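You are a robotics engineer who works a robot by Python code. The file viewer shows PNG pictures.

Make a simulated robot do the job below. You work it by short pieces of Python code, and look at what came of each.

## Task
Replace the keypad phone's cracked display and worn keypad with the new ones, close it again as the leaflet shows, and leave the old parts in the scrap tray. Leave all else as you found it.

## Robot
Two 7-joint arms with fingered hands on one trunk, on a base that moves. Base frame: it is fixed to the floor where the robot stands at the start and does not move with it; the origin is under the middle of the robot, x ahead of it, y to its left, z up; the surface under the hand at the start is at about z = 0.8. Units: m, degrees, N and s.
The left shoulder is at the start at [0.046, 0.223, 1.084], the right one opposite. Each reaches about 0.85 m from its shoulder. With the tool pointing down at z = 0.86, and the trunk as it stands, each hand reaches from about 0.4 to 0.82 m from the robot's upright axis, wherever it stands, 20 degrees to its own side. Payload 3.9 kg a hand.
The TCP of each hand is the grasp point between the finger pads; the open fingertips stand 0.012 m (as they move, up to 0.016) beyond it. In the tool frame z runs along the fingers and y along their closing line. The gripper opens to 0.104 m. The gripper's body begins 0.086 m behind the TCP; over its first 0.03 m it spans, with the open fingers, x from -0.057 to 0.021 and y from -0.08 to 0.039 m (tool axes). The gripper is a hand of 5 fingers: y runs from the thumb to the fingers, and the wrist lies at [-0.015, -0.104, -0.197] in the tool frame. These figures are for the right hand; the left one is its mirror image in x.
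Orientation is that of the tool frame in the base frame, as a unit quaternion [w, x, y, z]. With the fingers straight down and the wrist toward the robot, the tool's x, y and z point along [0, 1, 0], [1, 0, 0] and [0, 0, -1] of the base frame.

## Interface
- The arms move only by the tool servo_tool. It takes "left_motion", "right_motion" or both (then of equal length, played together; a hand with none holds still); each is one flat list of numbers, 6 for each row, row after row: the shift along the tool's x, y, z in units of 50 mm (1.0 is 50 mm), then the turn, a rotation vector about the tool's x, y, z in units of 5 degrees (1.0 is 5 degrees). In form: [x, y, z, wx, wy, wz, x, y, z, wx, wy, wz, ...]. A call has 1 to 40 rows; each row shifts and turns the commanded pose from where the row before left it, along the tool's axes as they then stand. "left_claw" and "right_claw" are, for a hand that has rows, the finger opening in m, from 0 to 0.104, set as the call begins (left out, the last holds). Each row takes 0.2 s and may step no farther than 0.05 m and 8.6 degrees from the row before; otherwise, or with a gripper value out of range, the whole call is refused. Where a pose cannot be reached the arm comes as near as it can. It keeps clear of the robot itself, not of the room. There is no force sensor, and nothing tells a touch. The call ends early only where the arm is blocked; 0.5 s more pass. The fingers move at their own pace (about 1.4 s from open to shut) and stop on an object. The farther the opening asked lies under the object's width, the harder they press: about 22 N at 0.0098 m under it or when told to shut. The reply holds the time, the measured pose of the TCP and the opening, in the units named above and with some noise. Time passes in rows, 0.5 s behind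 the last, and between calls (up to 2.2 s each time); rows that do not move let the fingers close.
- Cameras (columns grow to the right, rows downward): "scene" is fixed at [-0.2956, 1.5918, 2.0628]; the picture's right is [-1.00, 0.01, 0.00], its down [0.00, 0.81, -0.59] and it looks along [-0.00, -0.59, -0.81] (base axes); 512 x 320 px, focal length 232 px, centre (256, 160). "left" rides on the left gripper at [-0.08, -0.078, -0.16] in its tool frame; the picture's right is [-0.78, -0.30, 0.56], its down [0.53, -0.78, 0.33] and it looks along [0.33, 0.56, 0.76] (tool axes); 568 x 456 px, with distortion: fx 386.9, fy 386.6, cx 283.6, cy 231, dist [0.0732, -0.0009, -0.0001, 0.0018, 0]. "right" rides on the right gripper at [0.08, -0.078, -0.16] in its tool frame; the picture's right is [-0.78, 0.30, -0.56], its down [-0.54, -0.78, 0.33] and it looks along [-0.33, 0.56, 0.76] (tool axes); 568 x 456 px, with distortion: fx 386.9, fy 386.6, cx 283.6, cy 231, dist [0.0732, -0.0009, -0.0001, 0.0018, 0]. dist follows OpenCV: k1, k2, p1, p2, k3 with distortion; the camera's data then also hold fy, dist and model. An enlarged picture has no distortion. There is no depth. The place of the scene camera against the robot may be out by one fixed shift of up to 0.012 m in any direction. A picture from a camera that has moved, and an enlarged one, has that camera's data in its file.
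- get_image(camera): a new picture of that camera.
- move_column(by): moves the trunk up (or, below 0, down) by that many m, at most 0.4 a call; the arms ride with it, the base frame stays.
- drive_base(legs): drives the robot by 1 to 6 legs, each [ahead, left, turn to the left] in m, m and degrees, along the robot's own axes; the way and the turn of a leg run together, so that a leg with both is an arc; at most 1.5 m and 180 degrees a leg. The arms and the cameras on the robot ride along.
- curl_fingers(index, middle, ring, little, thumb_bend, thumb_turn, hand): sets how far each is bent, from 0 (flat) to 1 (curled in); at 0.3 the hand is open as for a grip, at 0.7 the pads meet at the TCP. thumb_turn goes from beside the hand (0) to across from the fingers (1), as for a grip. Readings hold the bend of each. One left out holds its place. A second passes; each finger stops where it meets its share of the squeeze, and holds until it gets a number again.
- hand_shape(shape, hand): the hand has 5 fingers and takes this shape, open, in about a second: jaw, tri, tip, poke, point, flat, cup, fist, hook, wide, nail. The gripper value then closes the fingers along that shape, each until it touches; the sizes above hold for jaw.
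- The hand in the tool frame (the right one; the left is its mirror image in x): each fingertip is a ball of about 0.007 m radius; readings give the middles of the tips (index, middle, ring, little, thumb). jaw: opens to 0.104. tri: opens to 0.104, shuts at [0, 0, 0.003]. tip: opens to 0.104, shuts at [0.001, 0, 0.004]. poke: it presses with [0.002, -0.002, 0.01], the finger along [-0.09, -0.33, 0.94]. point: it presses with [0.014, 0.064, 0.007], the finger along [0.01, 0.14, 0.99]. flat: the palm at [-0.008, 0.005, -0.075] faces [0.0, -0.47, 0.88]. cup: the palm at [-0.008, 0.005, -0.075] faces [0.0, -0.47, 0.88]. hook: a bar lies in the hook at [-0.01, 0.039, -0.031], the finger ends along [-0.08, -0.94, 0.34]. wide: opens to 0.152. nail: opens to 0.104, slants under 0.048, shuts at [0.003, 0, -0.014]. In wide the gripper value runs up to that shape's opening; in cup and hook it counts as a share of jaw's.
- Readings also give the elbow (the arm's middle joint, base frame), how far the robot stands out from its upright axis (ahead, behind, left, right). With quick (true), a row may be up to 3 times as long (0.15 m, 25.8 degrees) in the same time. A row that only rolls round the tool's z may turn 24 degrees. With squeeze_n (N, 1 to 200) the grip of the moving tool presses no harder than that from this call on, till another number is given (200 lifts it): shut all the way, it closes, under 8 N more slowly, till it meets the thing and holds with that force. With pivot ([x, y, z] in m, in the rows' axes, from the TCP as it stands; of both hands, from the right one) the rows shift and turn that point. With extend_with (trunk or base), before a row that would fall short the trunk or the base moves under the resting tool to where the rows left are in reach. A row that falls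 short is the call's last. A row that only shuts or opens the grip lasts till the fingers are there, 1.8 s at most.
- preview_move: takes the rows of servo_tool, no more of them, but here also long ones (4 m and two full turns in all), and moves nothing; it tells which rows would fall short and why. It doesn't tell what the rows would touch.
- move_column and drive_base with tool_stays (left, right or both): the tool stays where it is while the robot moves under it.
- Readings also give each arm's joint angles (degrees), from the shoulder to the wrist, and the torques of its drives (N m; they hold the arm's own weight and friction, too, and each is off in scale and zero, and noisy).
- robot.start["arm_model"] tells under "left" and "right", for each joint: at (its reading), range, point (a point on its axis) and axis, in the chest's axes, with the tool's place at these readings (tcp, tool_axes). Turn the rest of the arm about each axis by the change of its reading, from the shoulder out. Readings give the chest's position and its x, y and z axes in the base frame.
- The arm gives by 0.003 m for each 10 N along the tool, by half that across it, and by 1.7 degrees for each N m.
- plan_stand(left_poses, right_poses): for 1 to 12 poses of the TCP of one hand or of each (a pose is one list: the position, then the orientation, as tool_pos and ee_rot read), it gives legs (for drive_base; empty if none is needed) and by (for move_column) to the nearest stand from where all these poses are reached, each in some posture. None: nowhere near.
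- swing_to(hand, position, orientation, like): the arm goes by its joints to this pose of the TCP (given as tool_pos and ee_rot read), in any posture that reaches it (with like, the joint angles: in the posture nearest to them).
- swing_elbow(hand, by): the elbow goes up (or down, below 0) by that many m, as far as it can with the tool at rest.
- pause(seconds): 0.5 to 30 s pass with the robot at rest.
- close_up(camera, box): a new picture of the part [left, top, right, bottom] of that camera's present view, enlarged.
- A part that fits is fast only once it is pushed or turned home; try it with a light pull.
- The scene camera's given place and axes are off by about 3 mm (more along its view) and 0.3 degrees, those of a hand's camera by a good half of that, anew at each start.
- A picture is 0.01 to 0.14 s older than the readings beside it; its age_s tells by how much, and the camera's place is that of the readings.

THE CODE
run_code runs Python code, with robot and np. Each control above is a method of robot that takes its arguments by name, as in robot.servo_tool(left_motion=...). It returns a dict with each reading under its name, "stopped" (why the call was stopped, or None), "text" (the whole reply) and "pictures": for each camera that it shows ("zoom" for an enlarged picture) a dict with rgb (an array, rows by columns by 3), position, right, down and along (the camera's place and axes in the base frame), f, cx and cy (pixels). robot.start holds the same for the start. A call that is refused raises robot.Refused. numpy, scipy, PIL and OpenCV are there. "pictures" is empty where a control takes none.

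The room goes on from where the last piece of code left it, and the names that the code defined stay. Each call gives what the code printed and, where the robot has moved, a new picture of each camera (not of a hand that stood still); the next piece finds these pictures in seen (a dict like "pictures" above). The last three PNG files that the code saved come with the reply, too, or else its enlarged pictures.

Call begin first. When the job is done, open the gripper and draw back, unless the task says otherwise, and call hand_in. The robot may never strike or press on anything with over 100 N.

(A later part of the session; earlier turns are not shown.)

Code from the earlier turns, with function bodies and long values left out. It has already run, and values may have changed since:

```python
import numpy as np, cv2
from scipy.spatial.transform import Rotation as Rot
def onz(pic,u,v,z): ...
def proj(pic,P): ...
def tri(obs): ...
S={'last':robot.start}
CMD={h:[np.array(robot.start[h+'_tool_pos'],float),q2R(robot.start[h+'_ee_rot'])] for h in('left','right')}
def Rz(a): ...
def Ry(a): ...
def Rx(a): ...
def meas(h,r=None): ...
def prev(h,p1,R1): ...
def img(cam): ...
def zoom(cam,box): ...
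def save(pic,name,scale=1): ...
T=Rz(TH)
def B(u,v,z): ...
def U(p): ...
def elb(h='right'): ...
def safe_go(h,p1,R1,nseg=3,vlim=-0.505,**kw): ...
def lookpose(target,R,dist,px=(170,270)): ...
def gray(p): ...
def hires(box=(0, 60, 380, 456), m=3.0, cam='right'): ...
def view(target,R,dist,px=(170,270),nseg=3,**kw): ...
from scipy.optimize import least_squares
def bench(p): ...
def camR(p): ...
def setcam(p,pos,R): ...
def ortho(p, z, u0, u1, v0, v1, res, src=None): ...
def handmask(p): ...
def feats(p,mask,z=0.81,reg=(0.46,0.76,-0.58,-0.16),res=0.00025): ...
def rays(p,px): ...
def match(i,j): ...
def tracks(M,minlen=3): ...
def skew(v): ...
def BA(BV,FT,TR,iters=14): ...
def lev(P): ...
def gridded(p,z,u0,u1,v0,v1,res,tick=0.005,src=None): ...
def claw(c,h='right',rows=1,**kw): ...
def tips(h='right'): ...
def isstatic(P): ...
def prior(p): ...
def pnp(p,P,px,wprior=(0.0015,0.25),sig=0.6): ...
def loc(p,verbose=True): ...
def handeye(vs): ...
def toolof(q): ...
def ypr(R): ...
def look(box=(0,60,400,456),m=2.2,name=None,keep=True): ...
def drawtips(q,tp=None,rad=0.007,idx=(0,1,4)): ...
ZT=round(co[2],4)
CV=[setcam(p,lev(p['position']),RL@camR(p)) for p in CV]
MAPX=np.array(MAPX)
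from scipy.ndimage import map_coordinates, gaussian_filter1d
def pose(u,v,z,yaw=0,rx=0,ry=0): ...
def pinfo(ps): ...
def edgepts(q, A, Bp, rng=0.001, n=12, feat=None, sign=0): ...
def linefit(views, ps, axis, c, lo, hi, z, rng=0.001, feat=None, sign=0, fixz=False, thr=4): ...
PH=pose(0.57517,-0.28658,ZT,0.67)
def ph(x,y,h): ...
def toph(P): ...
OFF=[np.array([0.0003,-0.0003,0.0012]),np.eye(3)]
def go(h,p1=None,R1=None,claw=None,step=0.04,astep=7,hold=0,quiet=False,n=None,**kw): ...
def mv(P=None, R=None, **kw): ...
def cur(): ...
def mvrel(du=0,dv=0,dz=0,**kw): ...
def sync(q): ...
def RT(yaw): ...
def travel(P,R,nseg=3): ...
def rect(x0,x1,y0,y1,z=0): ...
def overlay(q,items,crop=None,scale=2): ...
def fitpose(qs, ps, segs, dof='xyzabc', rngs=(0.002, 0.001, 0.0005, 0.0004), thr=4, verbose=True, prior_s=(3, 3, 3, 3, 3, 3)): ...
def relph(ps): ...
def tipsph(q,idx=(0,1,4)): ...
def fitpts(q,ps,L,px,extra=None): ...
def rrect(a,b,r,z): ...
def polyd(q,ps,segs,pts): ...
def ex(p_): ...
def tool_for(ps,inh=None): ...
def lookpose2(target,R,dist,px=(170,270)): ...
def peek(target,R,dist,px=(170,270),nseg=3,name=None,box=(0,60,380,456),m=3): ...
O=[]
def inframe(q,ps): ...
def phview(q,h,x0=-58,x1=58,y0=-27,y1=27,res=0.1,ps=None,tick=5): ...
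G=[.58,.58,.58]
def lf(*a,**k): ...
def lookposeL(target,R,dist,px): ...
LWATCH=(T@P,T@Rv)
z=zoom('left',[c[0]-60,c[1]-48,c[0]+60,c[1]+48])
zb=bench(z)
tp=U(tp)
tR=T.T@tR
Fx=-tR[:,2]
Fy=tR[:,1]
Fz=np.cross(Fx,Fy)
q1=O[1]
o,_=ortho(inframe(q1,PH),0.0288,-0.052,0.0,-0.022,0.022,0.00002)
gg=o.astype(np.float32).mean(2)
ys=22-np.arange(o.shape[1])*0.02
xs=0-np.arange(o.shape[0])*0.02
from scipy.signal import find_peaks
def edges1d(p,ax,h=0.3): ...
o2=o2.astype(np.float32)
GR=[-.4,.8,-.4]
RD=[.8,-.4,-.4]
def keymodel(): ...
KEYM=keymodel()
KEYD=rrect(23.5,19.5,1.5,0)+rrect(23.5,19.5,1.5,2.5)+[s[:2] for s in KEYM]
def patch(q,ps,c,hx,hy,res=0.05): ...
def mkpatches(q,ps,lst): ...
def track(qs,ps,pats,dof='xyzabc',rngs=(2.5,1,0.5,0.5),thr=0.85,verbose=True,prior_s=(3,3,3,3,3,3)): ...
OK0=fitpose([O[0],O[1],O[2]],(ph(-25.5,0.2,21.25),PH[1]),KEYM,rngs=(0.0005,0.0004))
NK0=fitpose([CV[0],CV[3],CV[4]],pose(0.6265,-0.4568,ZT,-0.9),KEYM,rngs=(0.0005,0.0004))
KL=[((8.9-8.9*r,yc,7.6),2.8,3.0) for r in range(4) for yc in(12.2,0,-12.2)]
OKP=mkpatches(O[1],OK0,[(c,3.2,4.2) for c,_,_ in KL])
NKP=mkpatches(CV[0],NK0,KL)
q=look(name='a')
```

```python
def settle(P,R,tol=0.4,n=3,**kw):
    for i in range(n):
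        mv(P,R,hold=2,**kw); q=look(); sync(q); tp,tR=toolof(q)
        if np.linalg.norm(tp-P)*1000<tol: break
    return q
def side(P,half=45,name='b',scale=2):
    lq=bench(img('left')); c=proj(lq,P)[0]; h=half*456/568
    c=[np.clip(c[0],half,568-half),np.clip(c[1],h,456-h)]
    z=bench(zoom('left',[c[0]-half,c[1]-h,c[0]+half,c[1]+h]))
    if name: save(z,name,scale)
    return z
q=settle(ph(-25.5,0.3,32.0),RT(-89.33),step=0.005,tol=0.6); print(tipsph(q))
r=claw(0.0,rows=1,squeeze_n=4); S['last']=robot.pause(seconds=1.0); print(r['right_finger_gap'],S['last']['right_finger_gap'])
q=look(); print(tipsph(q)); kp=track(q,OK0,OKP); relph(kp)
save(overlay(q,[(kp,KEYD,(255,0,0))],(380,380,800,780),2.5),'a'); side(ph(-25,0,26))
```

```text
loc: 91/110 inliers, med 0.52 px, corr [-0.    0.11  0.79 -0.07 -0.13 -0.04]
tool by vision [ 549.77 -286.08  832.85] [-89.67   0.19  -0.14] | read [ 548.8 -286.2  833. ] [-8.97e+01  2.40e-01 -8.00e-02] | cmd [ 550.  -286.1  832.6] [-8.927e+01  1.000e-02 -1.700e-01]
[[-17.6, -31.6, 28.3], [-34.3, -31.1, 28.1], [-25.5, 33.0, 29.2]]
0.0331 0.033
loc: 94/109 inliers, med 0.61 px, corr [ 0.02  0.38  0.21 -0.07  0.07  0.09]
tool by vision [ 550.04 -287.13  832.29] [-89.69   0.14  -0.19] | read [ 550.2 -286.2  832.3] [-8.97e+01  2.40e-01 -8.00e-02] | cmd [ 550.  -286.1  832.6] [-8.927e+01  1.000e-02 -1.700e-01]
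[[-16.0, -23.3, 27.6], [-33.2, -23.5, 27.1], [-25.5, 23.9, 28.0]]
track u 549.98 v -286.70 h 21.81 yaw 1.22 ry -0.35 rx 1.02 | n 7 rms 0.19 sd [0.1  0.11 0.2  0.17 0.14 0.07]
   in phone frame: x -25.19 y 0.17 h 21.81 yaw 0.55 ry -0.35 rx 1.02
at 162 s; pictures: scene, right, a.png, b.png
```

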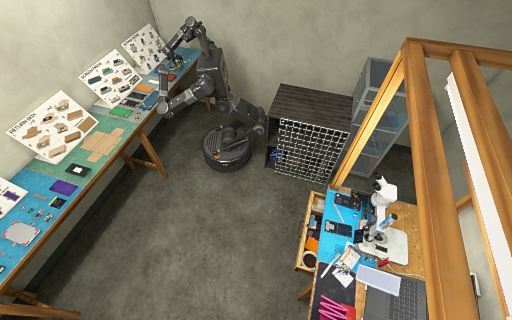

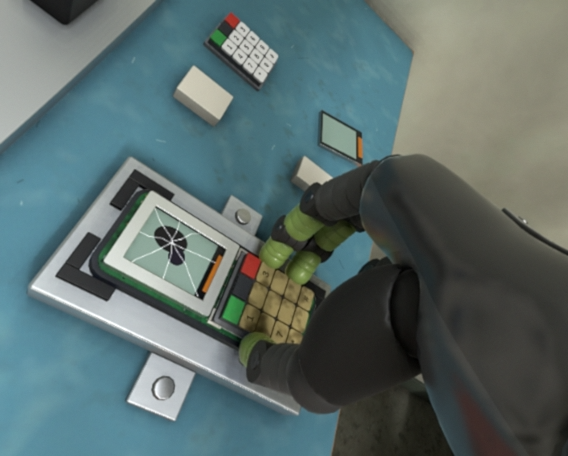

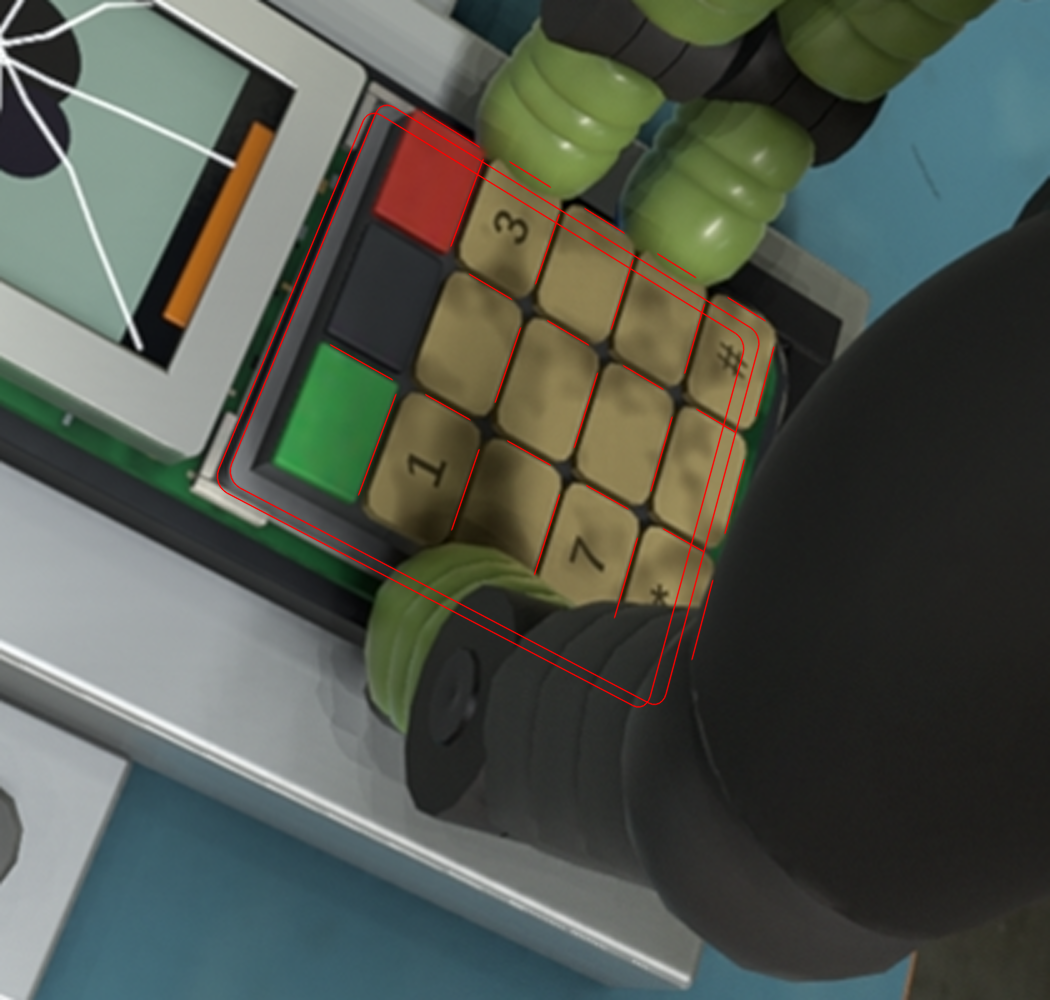

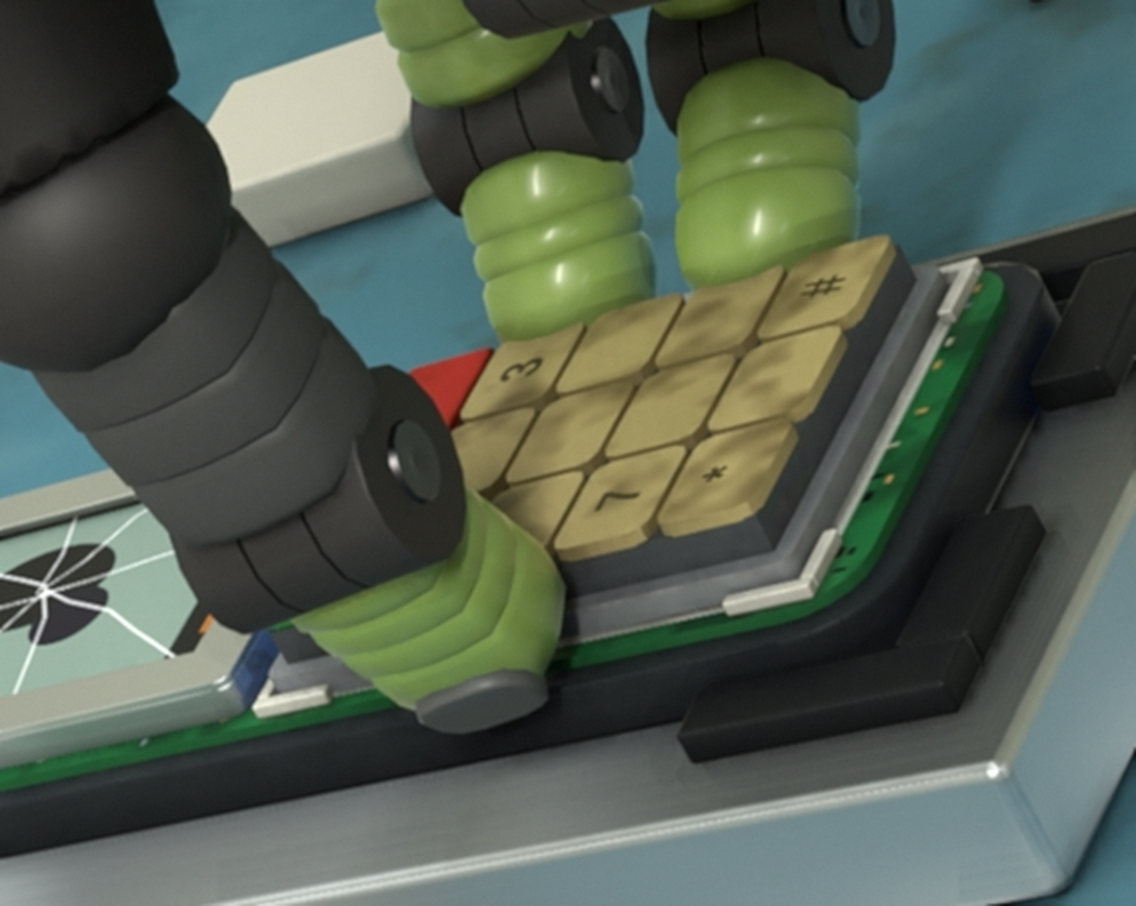

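```python
def inhand(q,ps,verbose=True):
    tp,tR=toolof(q); ih=(tR.T@(ps[0]-tp),tR.T@ps[1])
    if verbose: print('   in hand',(ih[0]*1000).round(2),np.degrees(Rot.from_matrix(RT(-90)@ih[1]).as_rotvec()).round(2),'gap',S['last']['right_finger_gap'])
    return ih
def pred(q,ih): tp,tR=toolof(q); return tp+tR@ih[0],tR@ih[1]
ih=inhand(q,kp)
mvrel(dz=8,step=0.002,hold=1)
q=look(); kp=track(q,pred(q,ih),OKP); relph(kp); ih=inhand(q,kp)
S['last']=robot.pause(seconds=3)
q=look(); kp=track(q,pred(q,ih),OKP); relph(kp); ih=inhand(q,kp)
save(overlay(q,[(kp,KEYD,(255,0,0))],(380,380,800,780),2.5),'a'); side(ph(-25,0,26));
```

```text
in hand [-0.09 -0.46  9.58] [ 1.22 -0.2   0.92] gap 0.033
loc: 101/128 inliers, med 0.60 px, corr [ 0.01 -1.5   0.59 -0.08 -0.05 -0.01]
tool by vision [ 549.48 -285.65  840.59] [-89.68   0.19  -0.18] | read [ 549.3 -285.8  839.9] [-8.97e+01  2.40e-01 -8.00e-02] | cmd [ 550.  -286.1  840.6] [-8.927e+01  1.000e-02 -1.700e-01]
track u 549.72 v -284.90 h 30.29 yaw 0.93 ry -1.09 rx 1.13 | n 7 rms 0.19 sd [0.1  0.1  0.19 0.16 0.14 0.07]
   in phone frame: x -25.43 y 1.98 h 30.29 yaw 0.26 ry -1.09 rx 1.13
   in hand [ 0.21 -0.78  9.4 ] [ 1.31 -0.9   0.62] gap 0.033
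loc: 90/114 inliers, med 0.55 px, corr [ 0.2  -1.46  0.59 -0.12 -0.02 -0.04]
tool by vision [ 549.53 -285.53  840.62] [-89.68   0.14  -0.15] | read [ 549.4 -285.8  839.8] [-8.97e+01  2.40e-01 -8.00e-02] | cmd [ 550.  -286.1  840.6] [-8.927e+01  1.000e-02 -1.700e-01]
track u 549.97 v -284.54 h 30.34 yaw 0.44 ry -1.10 rx 0.80 | n 7 rms 0.16 sd [0.1  0.1  0.19 0.15 0.14 0.06]
   in phone frame: x -25.18 y 2.34 h 30.34 yaw -0.23 ry -1.10 rx 0.80
   in hand [ 0.42 -1.01  9.38] [ 0.95 -0.97  0.12] gap 0.0325
at 166 s; pictures: scene, right, a.png, b.png
```

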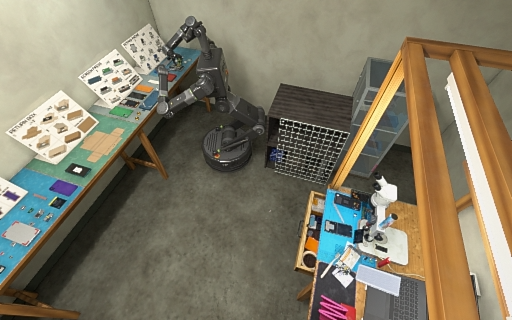

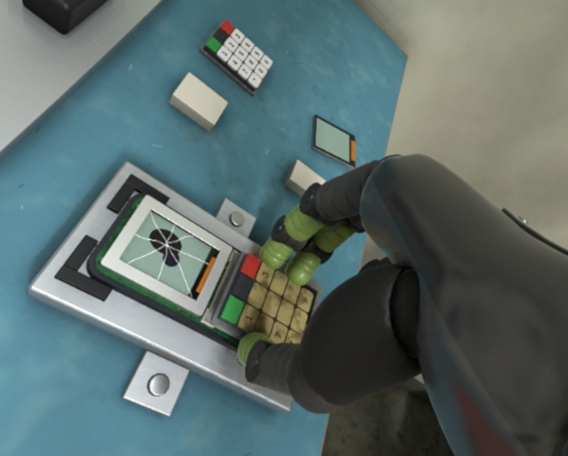

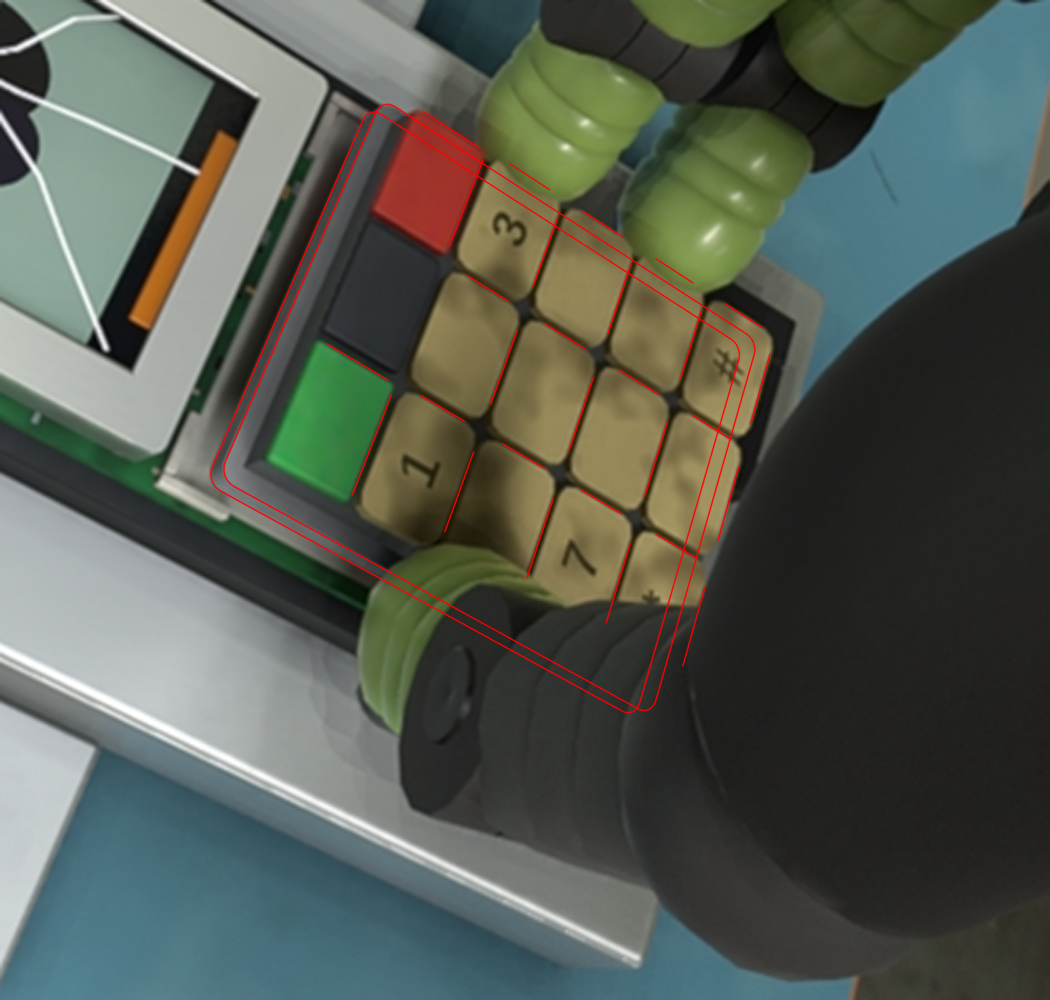

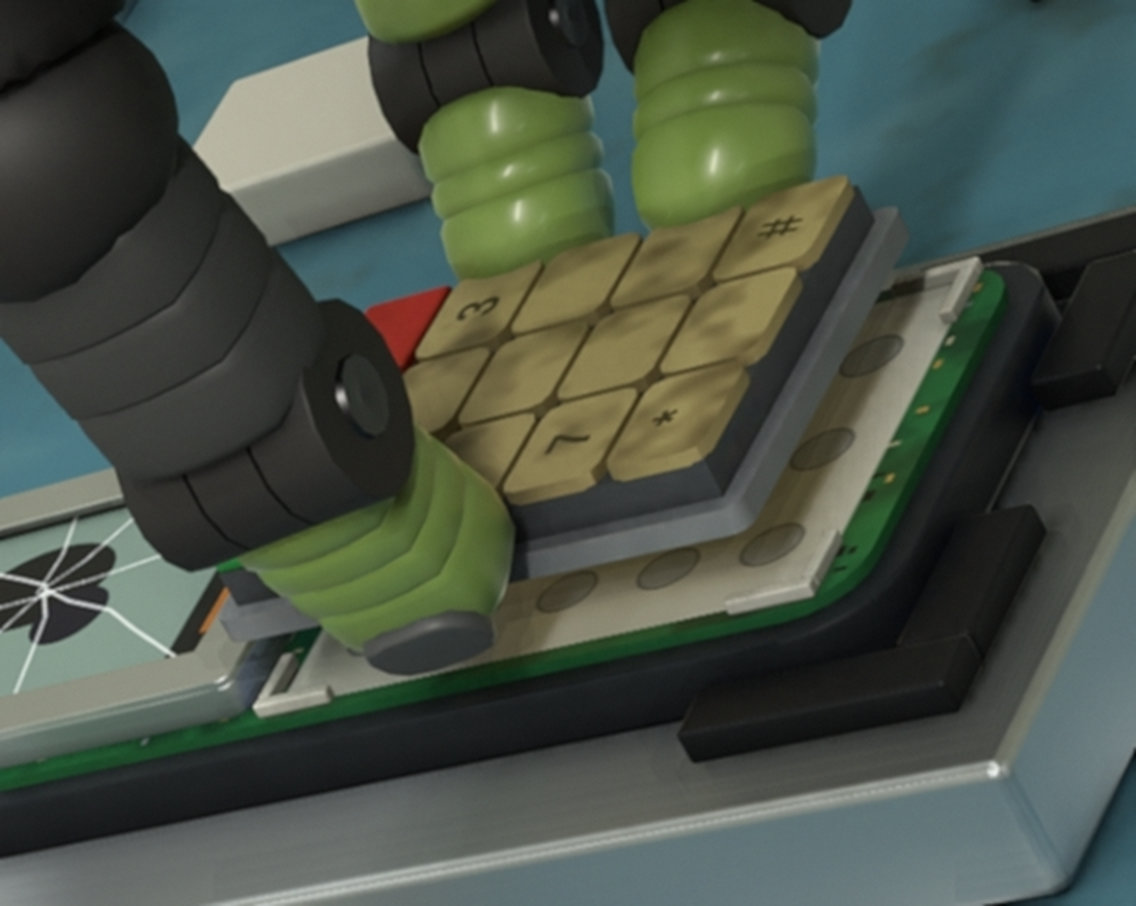

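```python
import io,contextlib
def quiet(f,*a,**k):
    with contextlib.redirect_stdout(io.StringIO()): return f(*a,**k)
for d in [(0,-1,0),(0,-0.5,0),(0,-0.5,0),(0,-0.3,0),(0,0.3,0),(0,0.3,0),(0.4,0,0),(-0.4,0,0),(-0.4,0,0),(0,0,-1),(0,0,-1)]:
    mvrel(*d,hold=1); q=quiet(look); tp,tR=toolof(q); kp=quiet(track,q,pred(q,ih),OKP); ih=inhand(q,kp,False)
    print(d,'t %.1f'%S['last']['clock'],'tool',toph(tp).round(2),ypr(tR),'cmd',toph(cur()[0]).round(2),'inh',(ih[0]*1000).round(2),np.degrees(Rot.from_matrix(RT(-90)@ih[1]).as_rotvec()).round(2))
side(ph(-25,0,26),scale=1);
```

```text
(0, -1, 0) t 166.2 tool [-26.35  -0.05  40.27] [-89.67   0.19  -0.16] cmd [-25.41  -0.2   39.95] inh [ 0.39 -0.98  9.45] [ 1.01 -0.91  0.08]
(0, -0.5, 0) t 166.7 tool [-26.38  -0.09  40.32] [-89.68   0.17  -0.16] cmd [-25.41  -0.7   39.95] inh [ 0.4  -1.    9.41] [ 0.98 -0.96  0.11]
(0, -0.5, 0) t 167.2 tool [-26.22  -1.02  40.69] [-89.68   0.16  -0.19] cmd [-25.42  -1.2   39.95] inh [ 0.4  -0.99  9.43] [ 1.   -0.94  0.09]
(0, -0.3, 0) t 167.7 tool [-26.26  -0.94  40.82] [-89.66   0.24  -0.15] cmd [-25.42  -1.5   39.95] inh [ 0.35 -0.94  9.52] [ 1.   -0.89  0.04]
(0, 0.3, 0) t 168.2 tool [-26.24  -0.9   40.81] [-89.67   0.21  -0.16] cmd [-25.42  -1.2   39.95] inh [ 0.41 -1.01  9.39] [ 1.05 -0.95  0.11]
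(0, 0.3, 0) t 168.7 tool [-26.19  -0.94  40.74] [-89.68   0.16  -0.18] cmd [-25.42  -0.9   39.95] inh [ 0.39 -0.99  9.43] [ 1.04 -0.96  0.1 ]
(0.4, 0, 0) t 169.2 tool [-25.08  -1.44  40.2 ] [-89.65   0.21  -0.14] cmd [-25.02  -0.9   39.95] inh [ 0.38 -0.99  9.44] [ 1.03 -0.96  0.11]
(-0.4, 0, 0) t 169.7 tool [-25.15  -1.46  40.2 ] [-89.64   0.22  -0.17] cmd [-25.42  -0.9   39.95] inh [ 0.36 -0.96  9.49] [ 1.05 -0.9   0.07]
(-0.4, 0, 0) t 170.2 tool [-26.15  -1.78  40.8 ] [-89.68   0.18  -0.16] cmd [-25.82  -0.89  39.95] inh [ 0.39 -0.99  9.43] [ 1.03 -0.92  0.09]
(0, 0, -1) t 170.7 tool [-26.35  -1.64  39.06] [-89.67   0.16  -0.16] cmd [-25.82  -0.89  38.95] inh [ 0.39 -0.99  9.44] [ 1.02 -0.94  0.1 ]
(0, 0, -1) t 171.2 tool [-25.6   -1.25  38.47] [-89.63   0.24  -0.2 ] cmd [-25.82  -0.89  37.95] inh [ 0.41 -1.01  9.4 ] [ 1.02 -0.97  0.12]
at 171 s; pictures: scene, b.png
```

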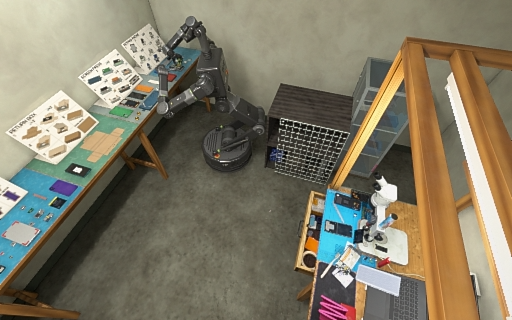

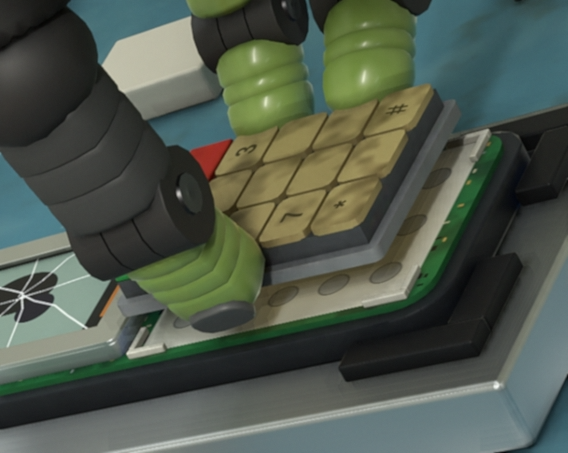

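```python
def rep(tag):
    q=quiet(look); tp,tR=toolof(q); print(tag,'t %.1f'%S['last']['clock'],'tool',toph(tp).round(2),ypr(tR),'cmd',toph(cur()[0]).round(2),ypr(cur()[1]),'chest',S['last']['chest position']); return q
for a in(0.3,0.3,-0.6):
    mv(None,Rz(a)@cur()[1],hold=1); rep('yaw %.1f'%a)
for by in(0.002,-0.001,-0.001):
    S['last']=r=robot.move_column(by=by); CMD['right'][0]=CMD['right'][0]+[0,0,by]; CMD['left'][0]=CMD['left'][0]+[0,0,by]; rep('col %.3f'%by)
for i in range(2):
    mvrel(0,0,0,hold=1); rep('zero')
for i in range(3):
    p0=cur()[0]; mvrel(0,0,1); mv(p0,hold=1); rep('updown')
side(ph(-25,0,26),scale=1);
```

```text
yaw 0.3 t 171.7 tool [-26.5   -1.38  37.91] [-89.15   0.12  -0.12] cmd [-25.82  -0.89  37.95] [-89.37   0.19  -0.14] chest [0.0088, -0.0007, 1.0875]
yaw 0.3 t 172.2 tool [-25.63  -0.91  38.4 ] [-8.915e+01  8.000e-02 -1.200e-01] cmd [-25.82  -0.89  37.95] [-89.07   0.19  -0.14] chest [0.0089, -0.0006, 1.0875]
yaw -0.6 t 172.7 tool [-25.65  -0.93  38.39] [-89.15   0.11  -0.12] cmd [-25.82  -0.89  37.95] [-89.67   0.19  -0.14] chest [0.0089, -0.0007, 1.0875]
col 0.002 t 173.5 tool [-25.85  -0.58  40.69] [-8.956e+01  1.100e-01 -8.000e-02] cmd [-25.82  -0.89  39.95] [-89.67   0.19  -0.14] chest [0.0081, -0.0022, 1.0902]
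col -0.001 t 174.3 tool [-26.1   -0.67  38.84] [-8.964e+01  1.100e-01 -5.000e-02] cmd [-25.82  -0.89  38.95] [-89.67   0.19  -0.14] chest [0.0085, -0.0017, 1.0873]
col -0.001 t 174.9 tool [-26.46  -0.8   38.47] [-8.962e+01  1.100e-01 -5.000e-02] cmd [-25.82  -0.89  37.95] [-89.67   0.19  -0.14] chest [0.0081, -0.0019, 1.0878]
zero t 175.4 tool [-26.48  -0.72  38.35] [-8.96e+01  9.00e-02 -6.00e-02] cmd [-25.82  -0.89  37.95] [-89.67   0.19  -0.14] chest [0.0082, -0.0019, 1.0878]
zero t 175.9 tool [-26.47  -0.69  38.33] [-8.961e+01  1.100e-01 -8.000e-02] cmd [-25.82  -0.89  37.95] [-89.67   0.19  -0.14] chest [0.0082, -0.0019, 1.0878]
updown t 177.3 tool [-26.15  -0.89  38.76] [-8.966e+01  6.000e-02 -3.000e-02] cmd [-25.82  -0.89  37.95] [-89.67   0.19  -0.14] chest [0.0083, -0.0019, 1.0875]
updown t 178.3 tool [-26.54  -0.63  38.68] [-8.962e+01  1.000e-01 -6.000e-02] cmd [-25.82  -0.89  37.95] [-89.67   0.19  -0.14] chest [0.0083, -0.0019, 1.0875]
updown t 179.6 tool [-26.68  -1.26  38.09] [-8.962e+01  8.000e-02 -5.000e-02] cmd [-25.82  -0.89  37.95] [-89.67   0.19  -0.14] chest [0.0083, -0.0019, 1.0875]
at 180 s; pictures: scene, b.png
```

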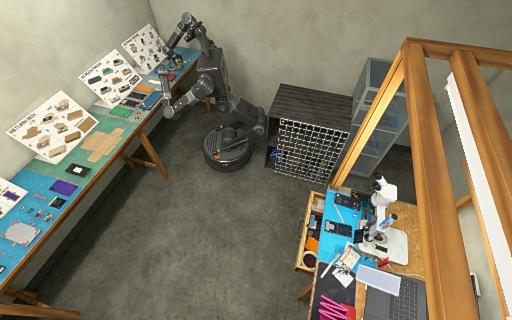

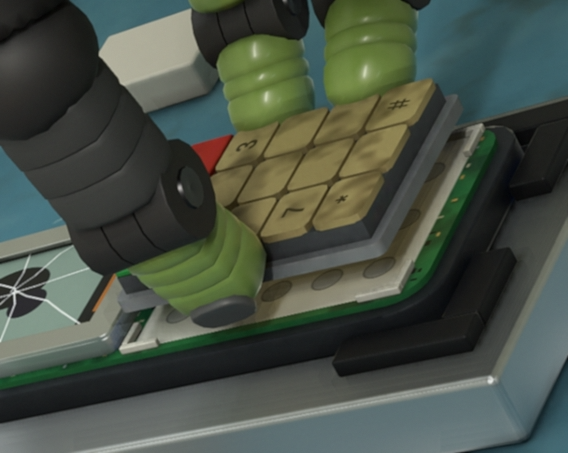

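```python
class Holder:
    def __init__(s,meas_fn,ih): s.fn=meas_fn; s.ih=ih; s.offs=[]
    def see(s,tag=''):
        q=quiet(look); ps=quiet(s.fn,q,pred(q,s.ih)); s.ih=inhand(q,ps,False); s.q=q; s.ps=ps
        tp,tR=toolof(q); s.offs.append((tp-U(q['cmd'][0]),tR@(T.T@q['cmd'][1]).T))
        e=Rot.from_matrix(PH[1].T@ps[1]).as_euler('ZYX',degrees=True); p=toph(ps[0]); s.p,s.e=p,e
        print(tag,'part x %.2f y %.2f h %.2f yaw %.2f ry %.2f rx %.2f'%(*p,*e),'| tool',toph(tp).round(2),'inh',(s.ih[0]*1000).round(2),np.degrees(Rot.from_matrix(RT(-90)@s.ih[1]).as_rotvec()).round(2),'n',q['n'],S.get('ntrack'),'gap',S['last']['right_finger_gap'])
        return ps
    def avg(s,k=4):
        OFF[0]=np.mean([o[0] for o in s.offs[-k:]],0); OFF[1]=Rot.from_matrix(np.array([o[1] for o in s.offs[-k:]])).mean().as_matrix()
    def to(s,x,y,h,yaw=0,ry=0,rx=0,**kw):
        s.avg(); P,R=tool_for((ph(x,y,h),PH[1]@Rz(yaw)@Ry(ry)@Rx(rx)),s.ih); kw.setdefault('step',0.003); mv(P,R,hold=1,**kw)
H=Holder(lambda q,ps:track(q,ps,OKP),ih); H.see()
for i in range(3):
    H.to(-25.5,0,24.5-0.55*i); H.see()
H.to(-25.5,0,21.2,step=0.001); H.see('down')
save(overlay(H.q,[(H.ps,KEYD,(255,0,0))],(380,380,800,780),2.5),'a'); side(ph(-25,0,26));
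```

```text
part x -26.32 y -0.23 h 28.59 yaw -0.20 ry -1.00 rx 1.05 | tool [-26.7   -1.24  38.1 ] inh [ 0.36 -1.01  9.5 ] [ 1.1  -0.94  0.1 ] n 96 7 gap 0.0325
 part x -25.08 y 0.46 h 24.48 yaw -0.00 ry 0.25 rx -0.43 | tool [-25.24  -0.26  34.13] inh [ 0.33 -0.94  9.63] [ 0.9  -0.74  0.02] n 98 7 gap 0.0325
 part x -25.23 y 0.58 h 23.77 yaw -0.02 ry -0.16 rx -0.21 | tool [-25.43  -0.14  33.46] inh [ 0.29 -0.92  9.67] [ 0.98 -0.78  0.01] n 98 7 gap 0.0325
 part x -25.11 y -0.16 h 23.26 yaw -0.06 ry 0.13 rx 0.32 | tool [-25.25  -0.96  32.97] inh [ 0.28 -0.91  9.7 ] [ 0.97 -0.72  0.01] n 93 7 gap 0.0325
down part x -25.36 y 0.04 h 21.83 yaw 0.13 ry -0.33 rx 0.24 | tool [-25.59  -0.82  31.3 ] inh [ 0.37 -0.98  9.45] [ 0.93 -1.14  0.18] n 97 7 gap 0.0328
at 182 s; pictures: scene, right, a.png, b.png
```

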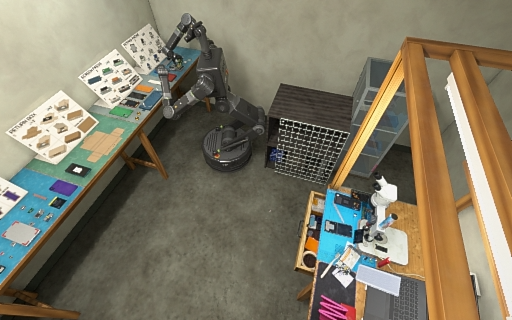

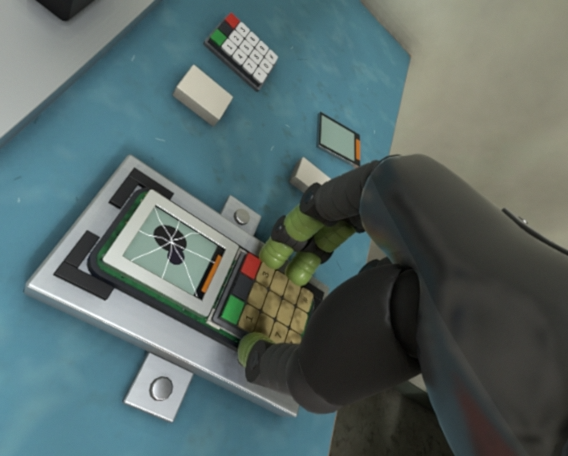

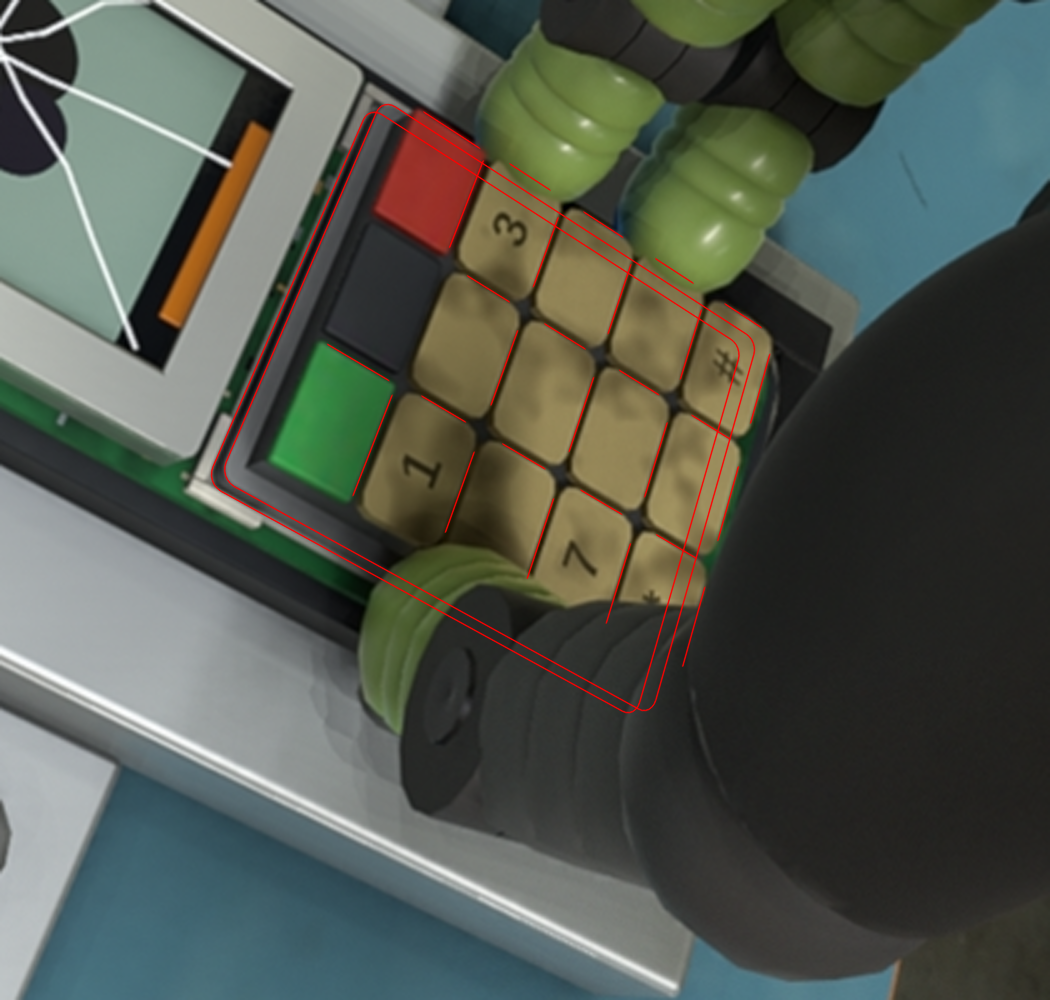

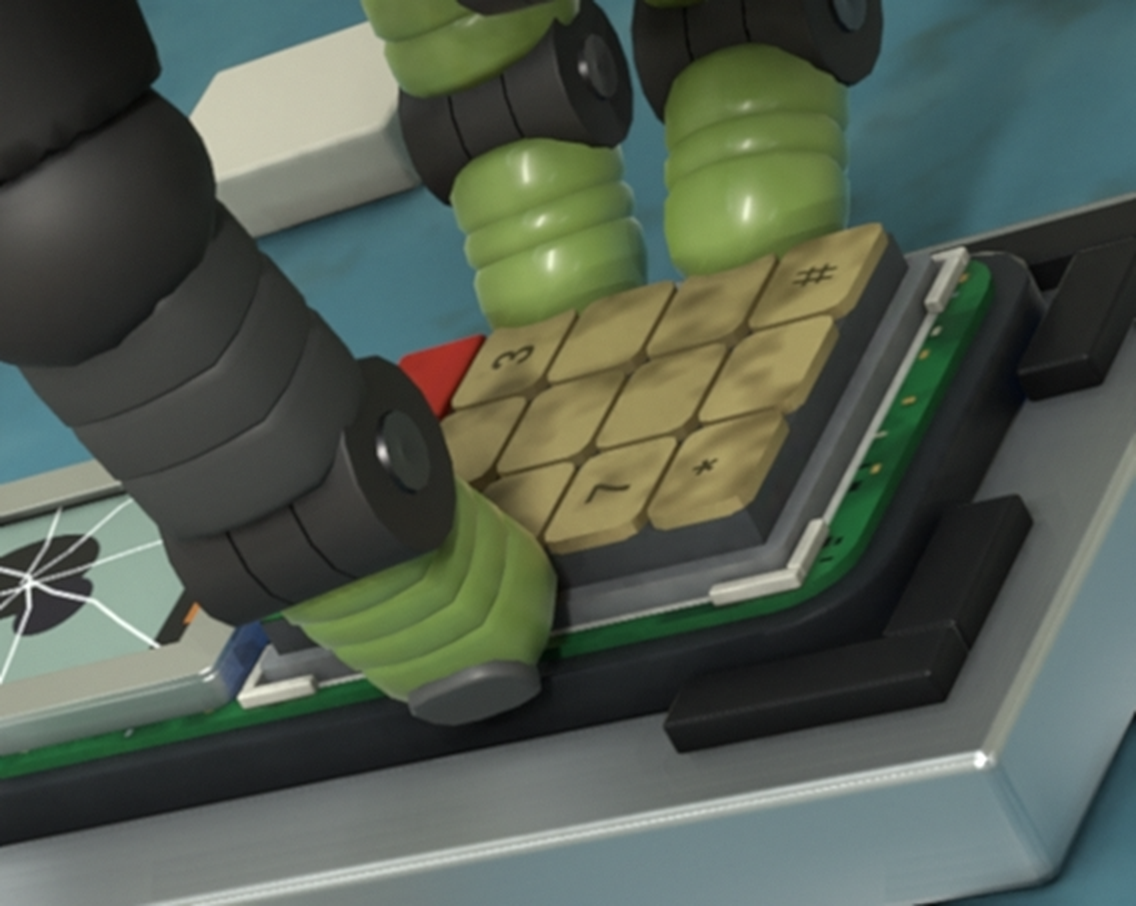

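```python
mvrel(dz=6,step=0.002); mvrel(dz=34,step=0.008); print(S['last']['right_finger_gap'])
LPARK=(B(0.46,0.22,1.0),LWATCH[1])
go('left',*LPARK,step=0.02); print(elb('left'))
for yaw in(-90,-60,-45,0):
    print(yaw); prev('right',B(0.535,-0.125,0.816),T@RT(yaw))
for pt in [(125,405),(449,585),(200,1003)]: print(onz(CV[9],*pt,ZT+0.015).round(3))
m=(MAPX[:,0]>0.52)&(MAPX[:,0]<0.61)&(MAPX[:,1]>-0.16)&(MAPX[:,1]<-0.09); print(np.percentile(MAPX[m,2]-ZT,[20,50,80]))
print(tri([(CV[9],449,585),(CV[8],440,653)]))
```

```text
0.0327
left pos [0.506  0.0613 1.0016] err mm [-0.1 -0.5  1.6] rot err [ 0.17  0.05 -0.07] gap 0.1036 stopped None
[0.12706891 0.48021205 0.9425    ]
-90
every row is in reach
right fingertips at the last pose, as now bent (base frame): [[0.469, -0.314, 0.813], [0.452, -0.308, 0.813], [0.446, -0.277, 0.88], [0.435, -0.272, 0.885], [0.477, -0.267, 0.814]]
-60
every row is in reach
right fingertips at the last pose, as now bent (base frame): [[0.481, -0.31, 0.813], [0.464, -0.314, 0.813], [0.442, -0.289, 0.88], [0.43, -0.291, 0.885], [0.465, -0.266, 0.814]]
-45
every row is in reach
right fingertips at the last pose, as now bent (base frame): [[0.486, -0.306, 0.813], [0.47, -0.314, 0.813], [0.443, -0.296, 0.88], [0.432, -0.3, 0.885], [0.458, -0.267, 0.814]]
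0
every row is in reach
right fingertips at the last pose, as now bent (base frame): [[0.493, -0.288, 0.813], [0.487, -0.305, 0.813], [0.455, -0.312, 0.88], [0.45, -0.323, 0.885], [0.446, -0.281, 0.814]]
[ 0.629 -0.071  0.816]
[ 0.63  -0.17   0.816]
[ 0.506 -0.17   0.816]
[0.00294877 0.00315049 0.00360363]
(array([ 0.63126584, -0.16981227,  0.81263724]), [np.float64(0.00012772826461965062), np.float64(0.00012772826461980845)])
at 188 s; pictures: scene, right, left
```

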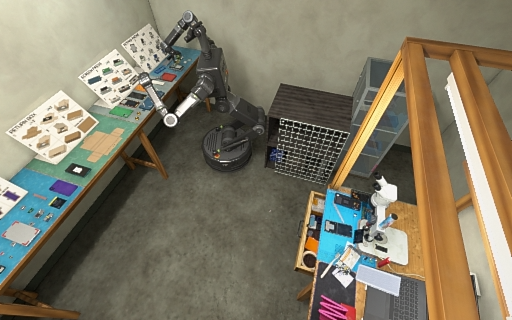

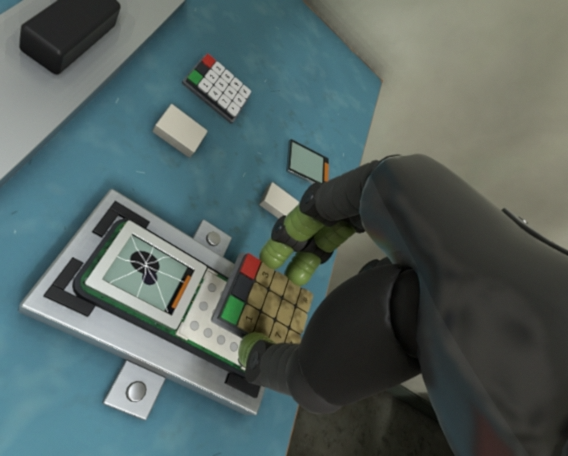

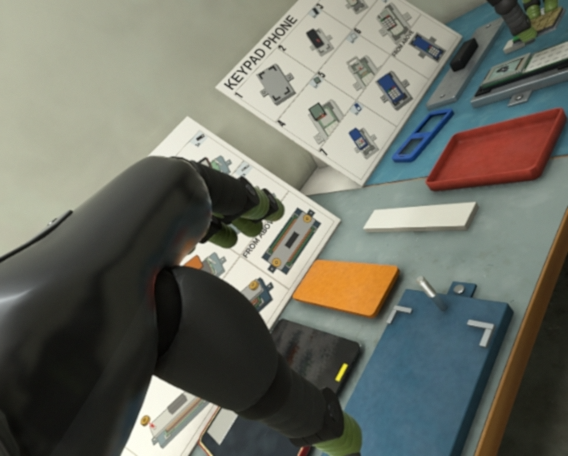

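```python
P,R=tool_for(pose(0.538,-0.125,ZT+0.05,3),H.ih)
mv(P,R,step=0.012); print(elb(),S['last']['right_joint angles'])
mvrel(dz=-30,step=0.008,hold=1); q=look(name='a'); kp=track(q,pred(q,H.ih),OKP); sync(q)
mvrel(dz=-((kp[0][2]-ZT)*1000-4.2),step=0.004,hold=1)
claw(0.044,rows=3); save(zoom('right',[140,180,400,420]),'b',1.5)
mvrel(dz=70,step=0.012)
```

```text
[ 0.41764096 -0.27347348  1.1859    ] [-59.0, 146.1, 51.2, 97.9, 95.8, -99.8, 160.6]
loc: 29/45 inliers, med 0.50 px, corr [-0.68 -0.44  0.94 -0.04 -0.13 -0.01]
tool by vision [ 539.78 -127.04  831.27] [-87.34  -1.02  -0.93] | read [ 540.3 -126.9  830.7] [-87.26  -1.    -0.89] | cmd [ 538.6 -125.9  830. ] [-86.84  -1.14  -0.98]
track u 539.97 v -126.11 h 20.79 yaw 2.89 ry 0.14 rx 0.05 | n 7 rms 0.51 sd [0.1  0.11 0.18 0.19 0.14 0.07]
at 199 s; pictures: scene, right, a.png, b.png
```

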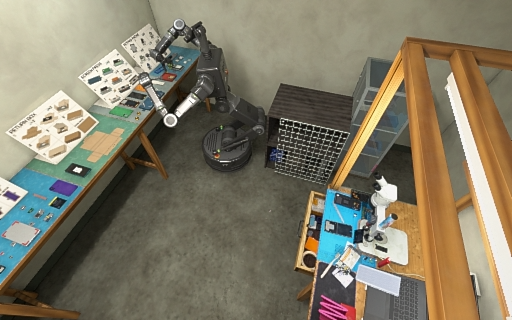

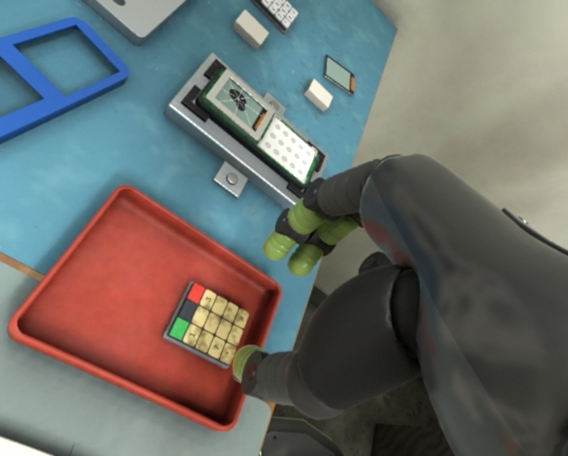

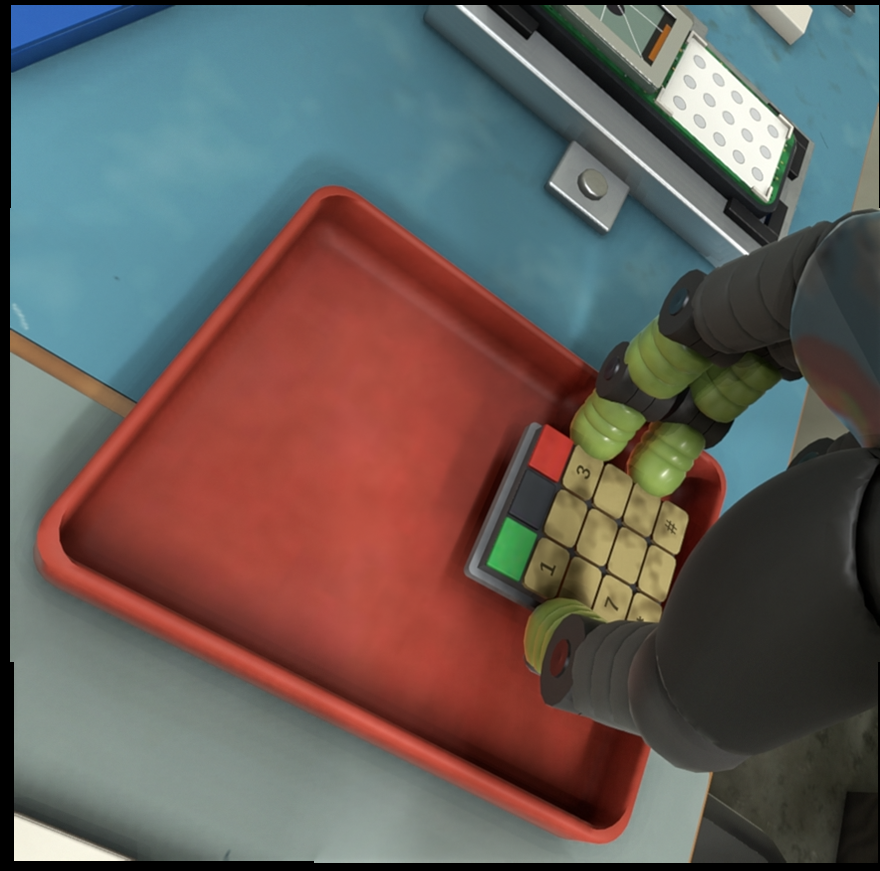

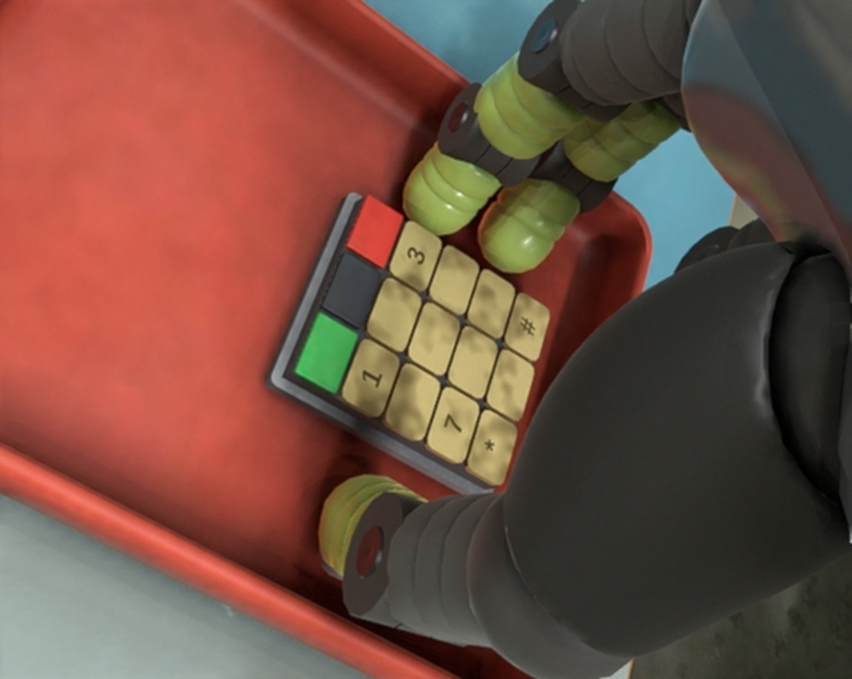

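```python
travel(ph(26,0,80),RT(-89.33),3)
go('left',*LWATCH,step=0.02)
claw(0.052,rows=3)
FRAME=[((-23,-20.05,0),(-16,-20.05,0),G),((16,-20.05,0),(23,-20.05,0),G),((-25,-17,0),(-25,17,0),G),((25,-17,0),(25,17,0),G),((19.55,-13,0),(19.55,13,0),G),((-18,14.5,0),(18,14.5,0),G),((-18,-14.5,0),(18,-14.5,0),G),((10,20.05,0),(23,20.05,0),G),((-19.55,-13,0),(-19.55,13,0),G)]
FRAMED=rrect(25,20,1.5,0)+rrect(25,20,1.5,-4.15)+rect(-19.55,19.55,-14.5,14.5)
q=settle(ph(26,0,46),RT(-89.33),n=1,step=0.01)
FR0=fitpose(q,(ph(26.08,0,25.55),PH[1]),FRAME,rngs=(0.0006,0.0004,0.0003)); relph(FR0)
q=settle(ph(26,0,30.6),RT(-89.33),step=0.005,tol=0.6); print(tipsph(q))
FR0=fitpose(q,(ph(26.08,0,25.55),PH[1]),FRAME,rngs=(0.0006,0.0004,0.0003)); relph(FR0); QFR0=q
save(overlay(q,[(FR0,FRAMED,(255,0,0))],(380,380,800,780),2.5),'a'); side(ph(26,0,26));
```

```text
elbow [ 0.371 -0.373  1.19 ] joints [-48.9, 128.7, 38.8, 92.4, 85.7, -94.6, 139.1]
left pos [ 0.4496 -0.1265  0.9504] err mm [-0.2 -0.5  1.4] rot err [ 0.04  0.11 -0.21] gap 0.1036 stopped None
loc: 79/104 inliers, med 0.57 px, corr [-1.41 -1.53  1.21 -0.05 -0.01 -0.  ]
tool by vision [ 600.76 -286.11  847.37] [-8.879e+01 -2.000e-02 -9.000e-02] | read [ 600.7 -287.2  847.5] [-88.89   0.     0.  ] | cmd [ 600.  -285.2  845.6] [-8.882e+01 -1.200e-01 -4.000e-02]
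fit u 600.95 v -286.58 h 24.74 yaw 0.51 ry 0.59 rx 0.27 | n 136 in 131 med 0.23 sd [0.1  0.12 0.27 0.18 0.22 0.08]
   in phone frame: x 25.78 y -0.30 h 24.74 yaw -0.16 ry 0.59 rx 0.27
loc: 83/96 inliers, med 0.56 px, corr [ 0.04 -0.55  1.14 -0.01 -0.15 -0.08]
tool by vision [ 600.44 -285.97  831.12] [-8.983e+01 -1.500e-01  4.000e-02] | read [ 601.5 -286.6  831.4] [-8.993e+01 -2.300e-01 -4.000e-02] | cmd [ 600.4 -285.3  829.8] [-8.937e+01 -1.100e-01  4.000e-02]
loc: 80/104 inliers, med 0.55 px, corr [-0.93 -0.73  1.29 -0.07 -0.05 -0.04]
tool by vision [ 601.44 -286.53  831.01] [-8.932e+01 -1.800e-01  3.000e-02] | read [ 601.3 -286.6  830.5] [-8.946e+01 -2.400e-01  7.000e-02] | cmd [ 601.1 -285.6  830.1] [-8.887e+01  5.000e-02  1.000e-02]
loc: 77/93 inliers, med 0.54 px, corr [-0.57 -0.05 -0.19 -0.12 -0.05  0.  ]
tool by vision [ 601.37 -286.04  831.62] [-89.32   0.22   0.22] | read [ 601.9 -286.8  832.3] [-89.34   0.17   0.38] | cmd [ 600.8 -285.4  830.6] [-8.888e+01  2.300e-01 -3.000e-02]
[[35.5, -32.6, 27.4], [17.2, -33.2, 26.3], [26.8, 33.8, 28.0]]
fit u 600.86 v -286.61 h 24.69 yaw 0.54 ry 0.57 rx 0.21 | n 139 in 128 med 0.26 sd [0.11 0.13 0.26 0.17 0.21 0.08]
   in phone frame: x 25.69 y -0.33 h 24.69 yaw -0.13 ry 0.57 rx 0.21
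at 210 s; pictures: scene, right, left, a.png, b.png
```

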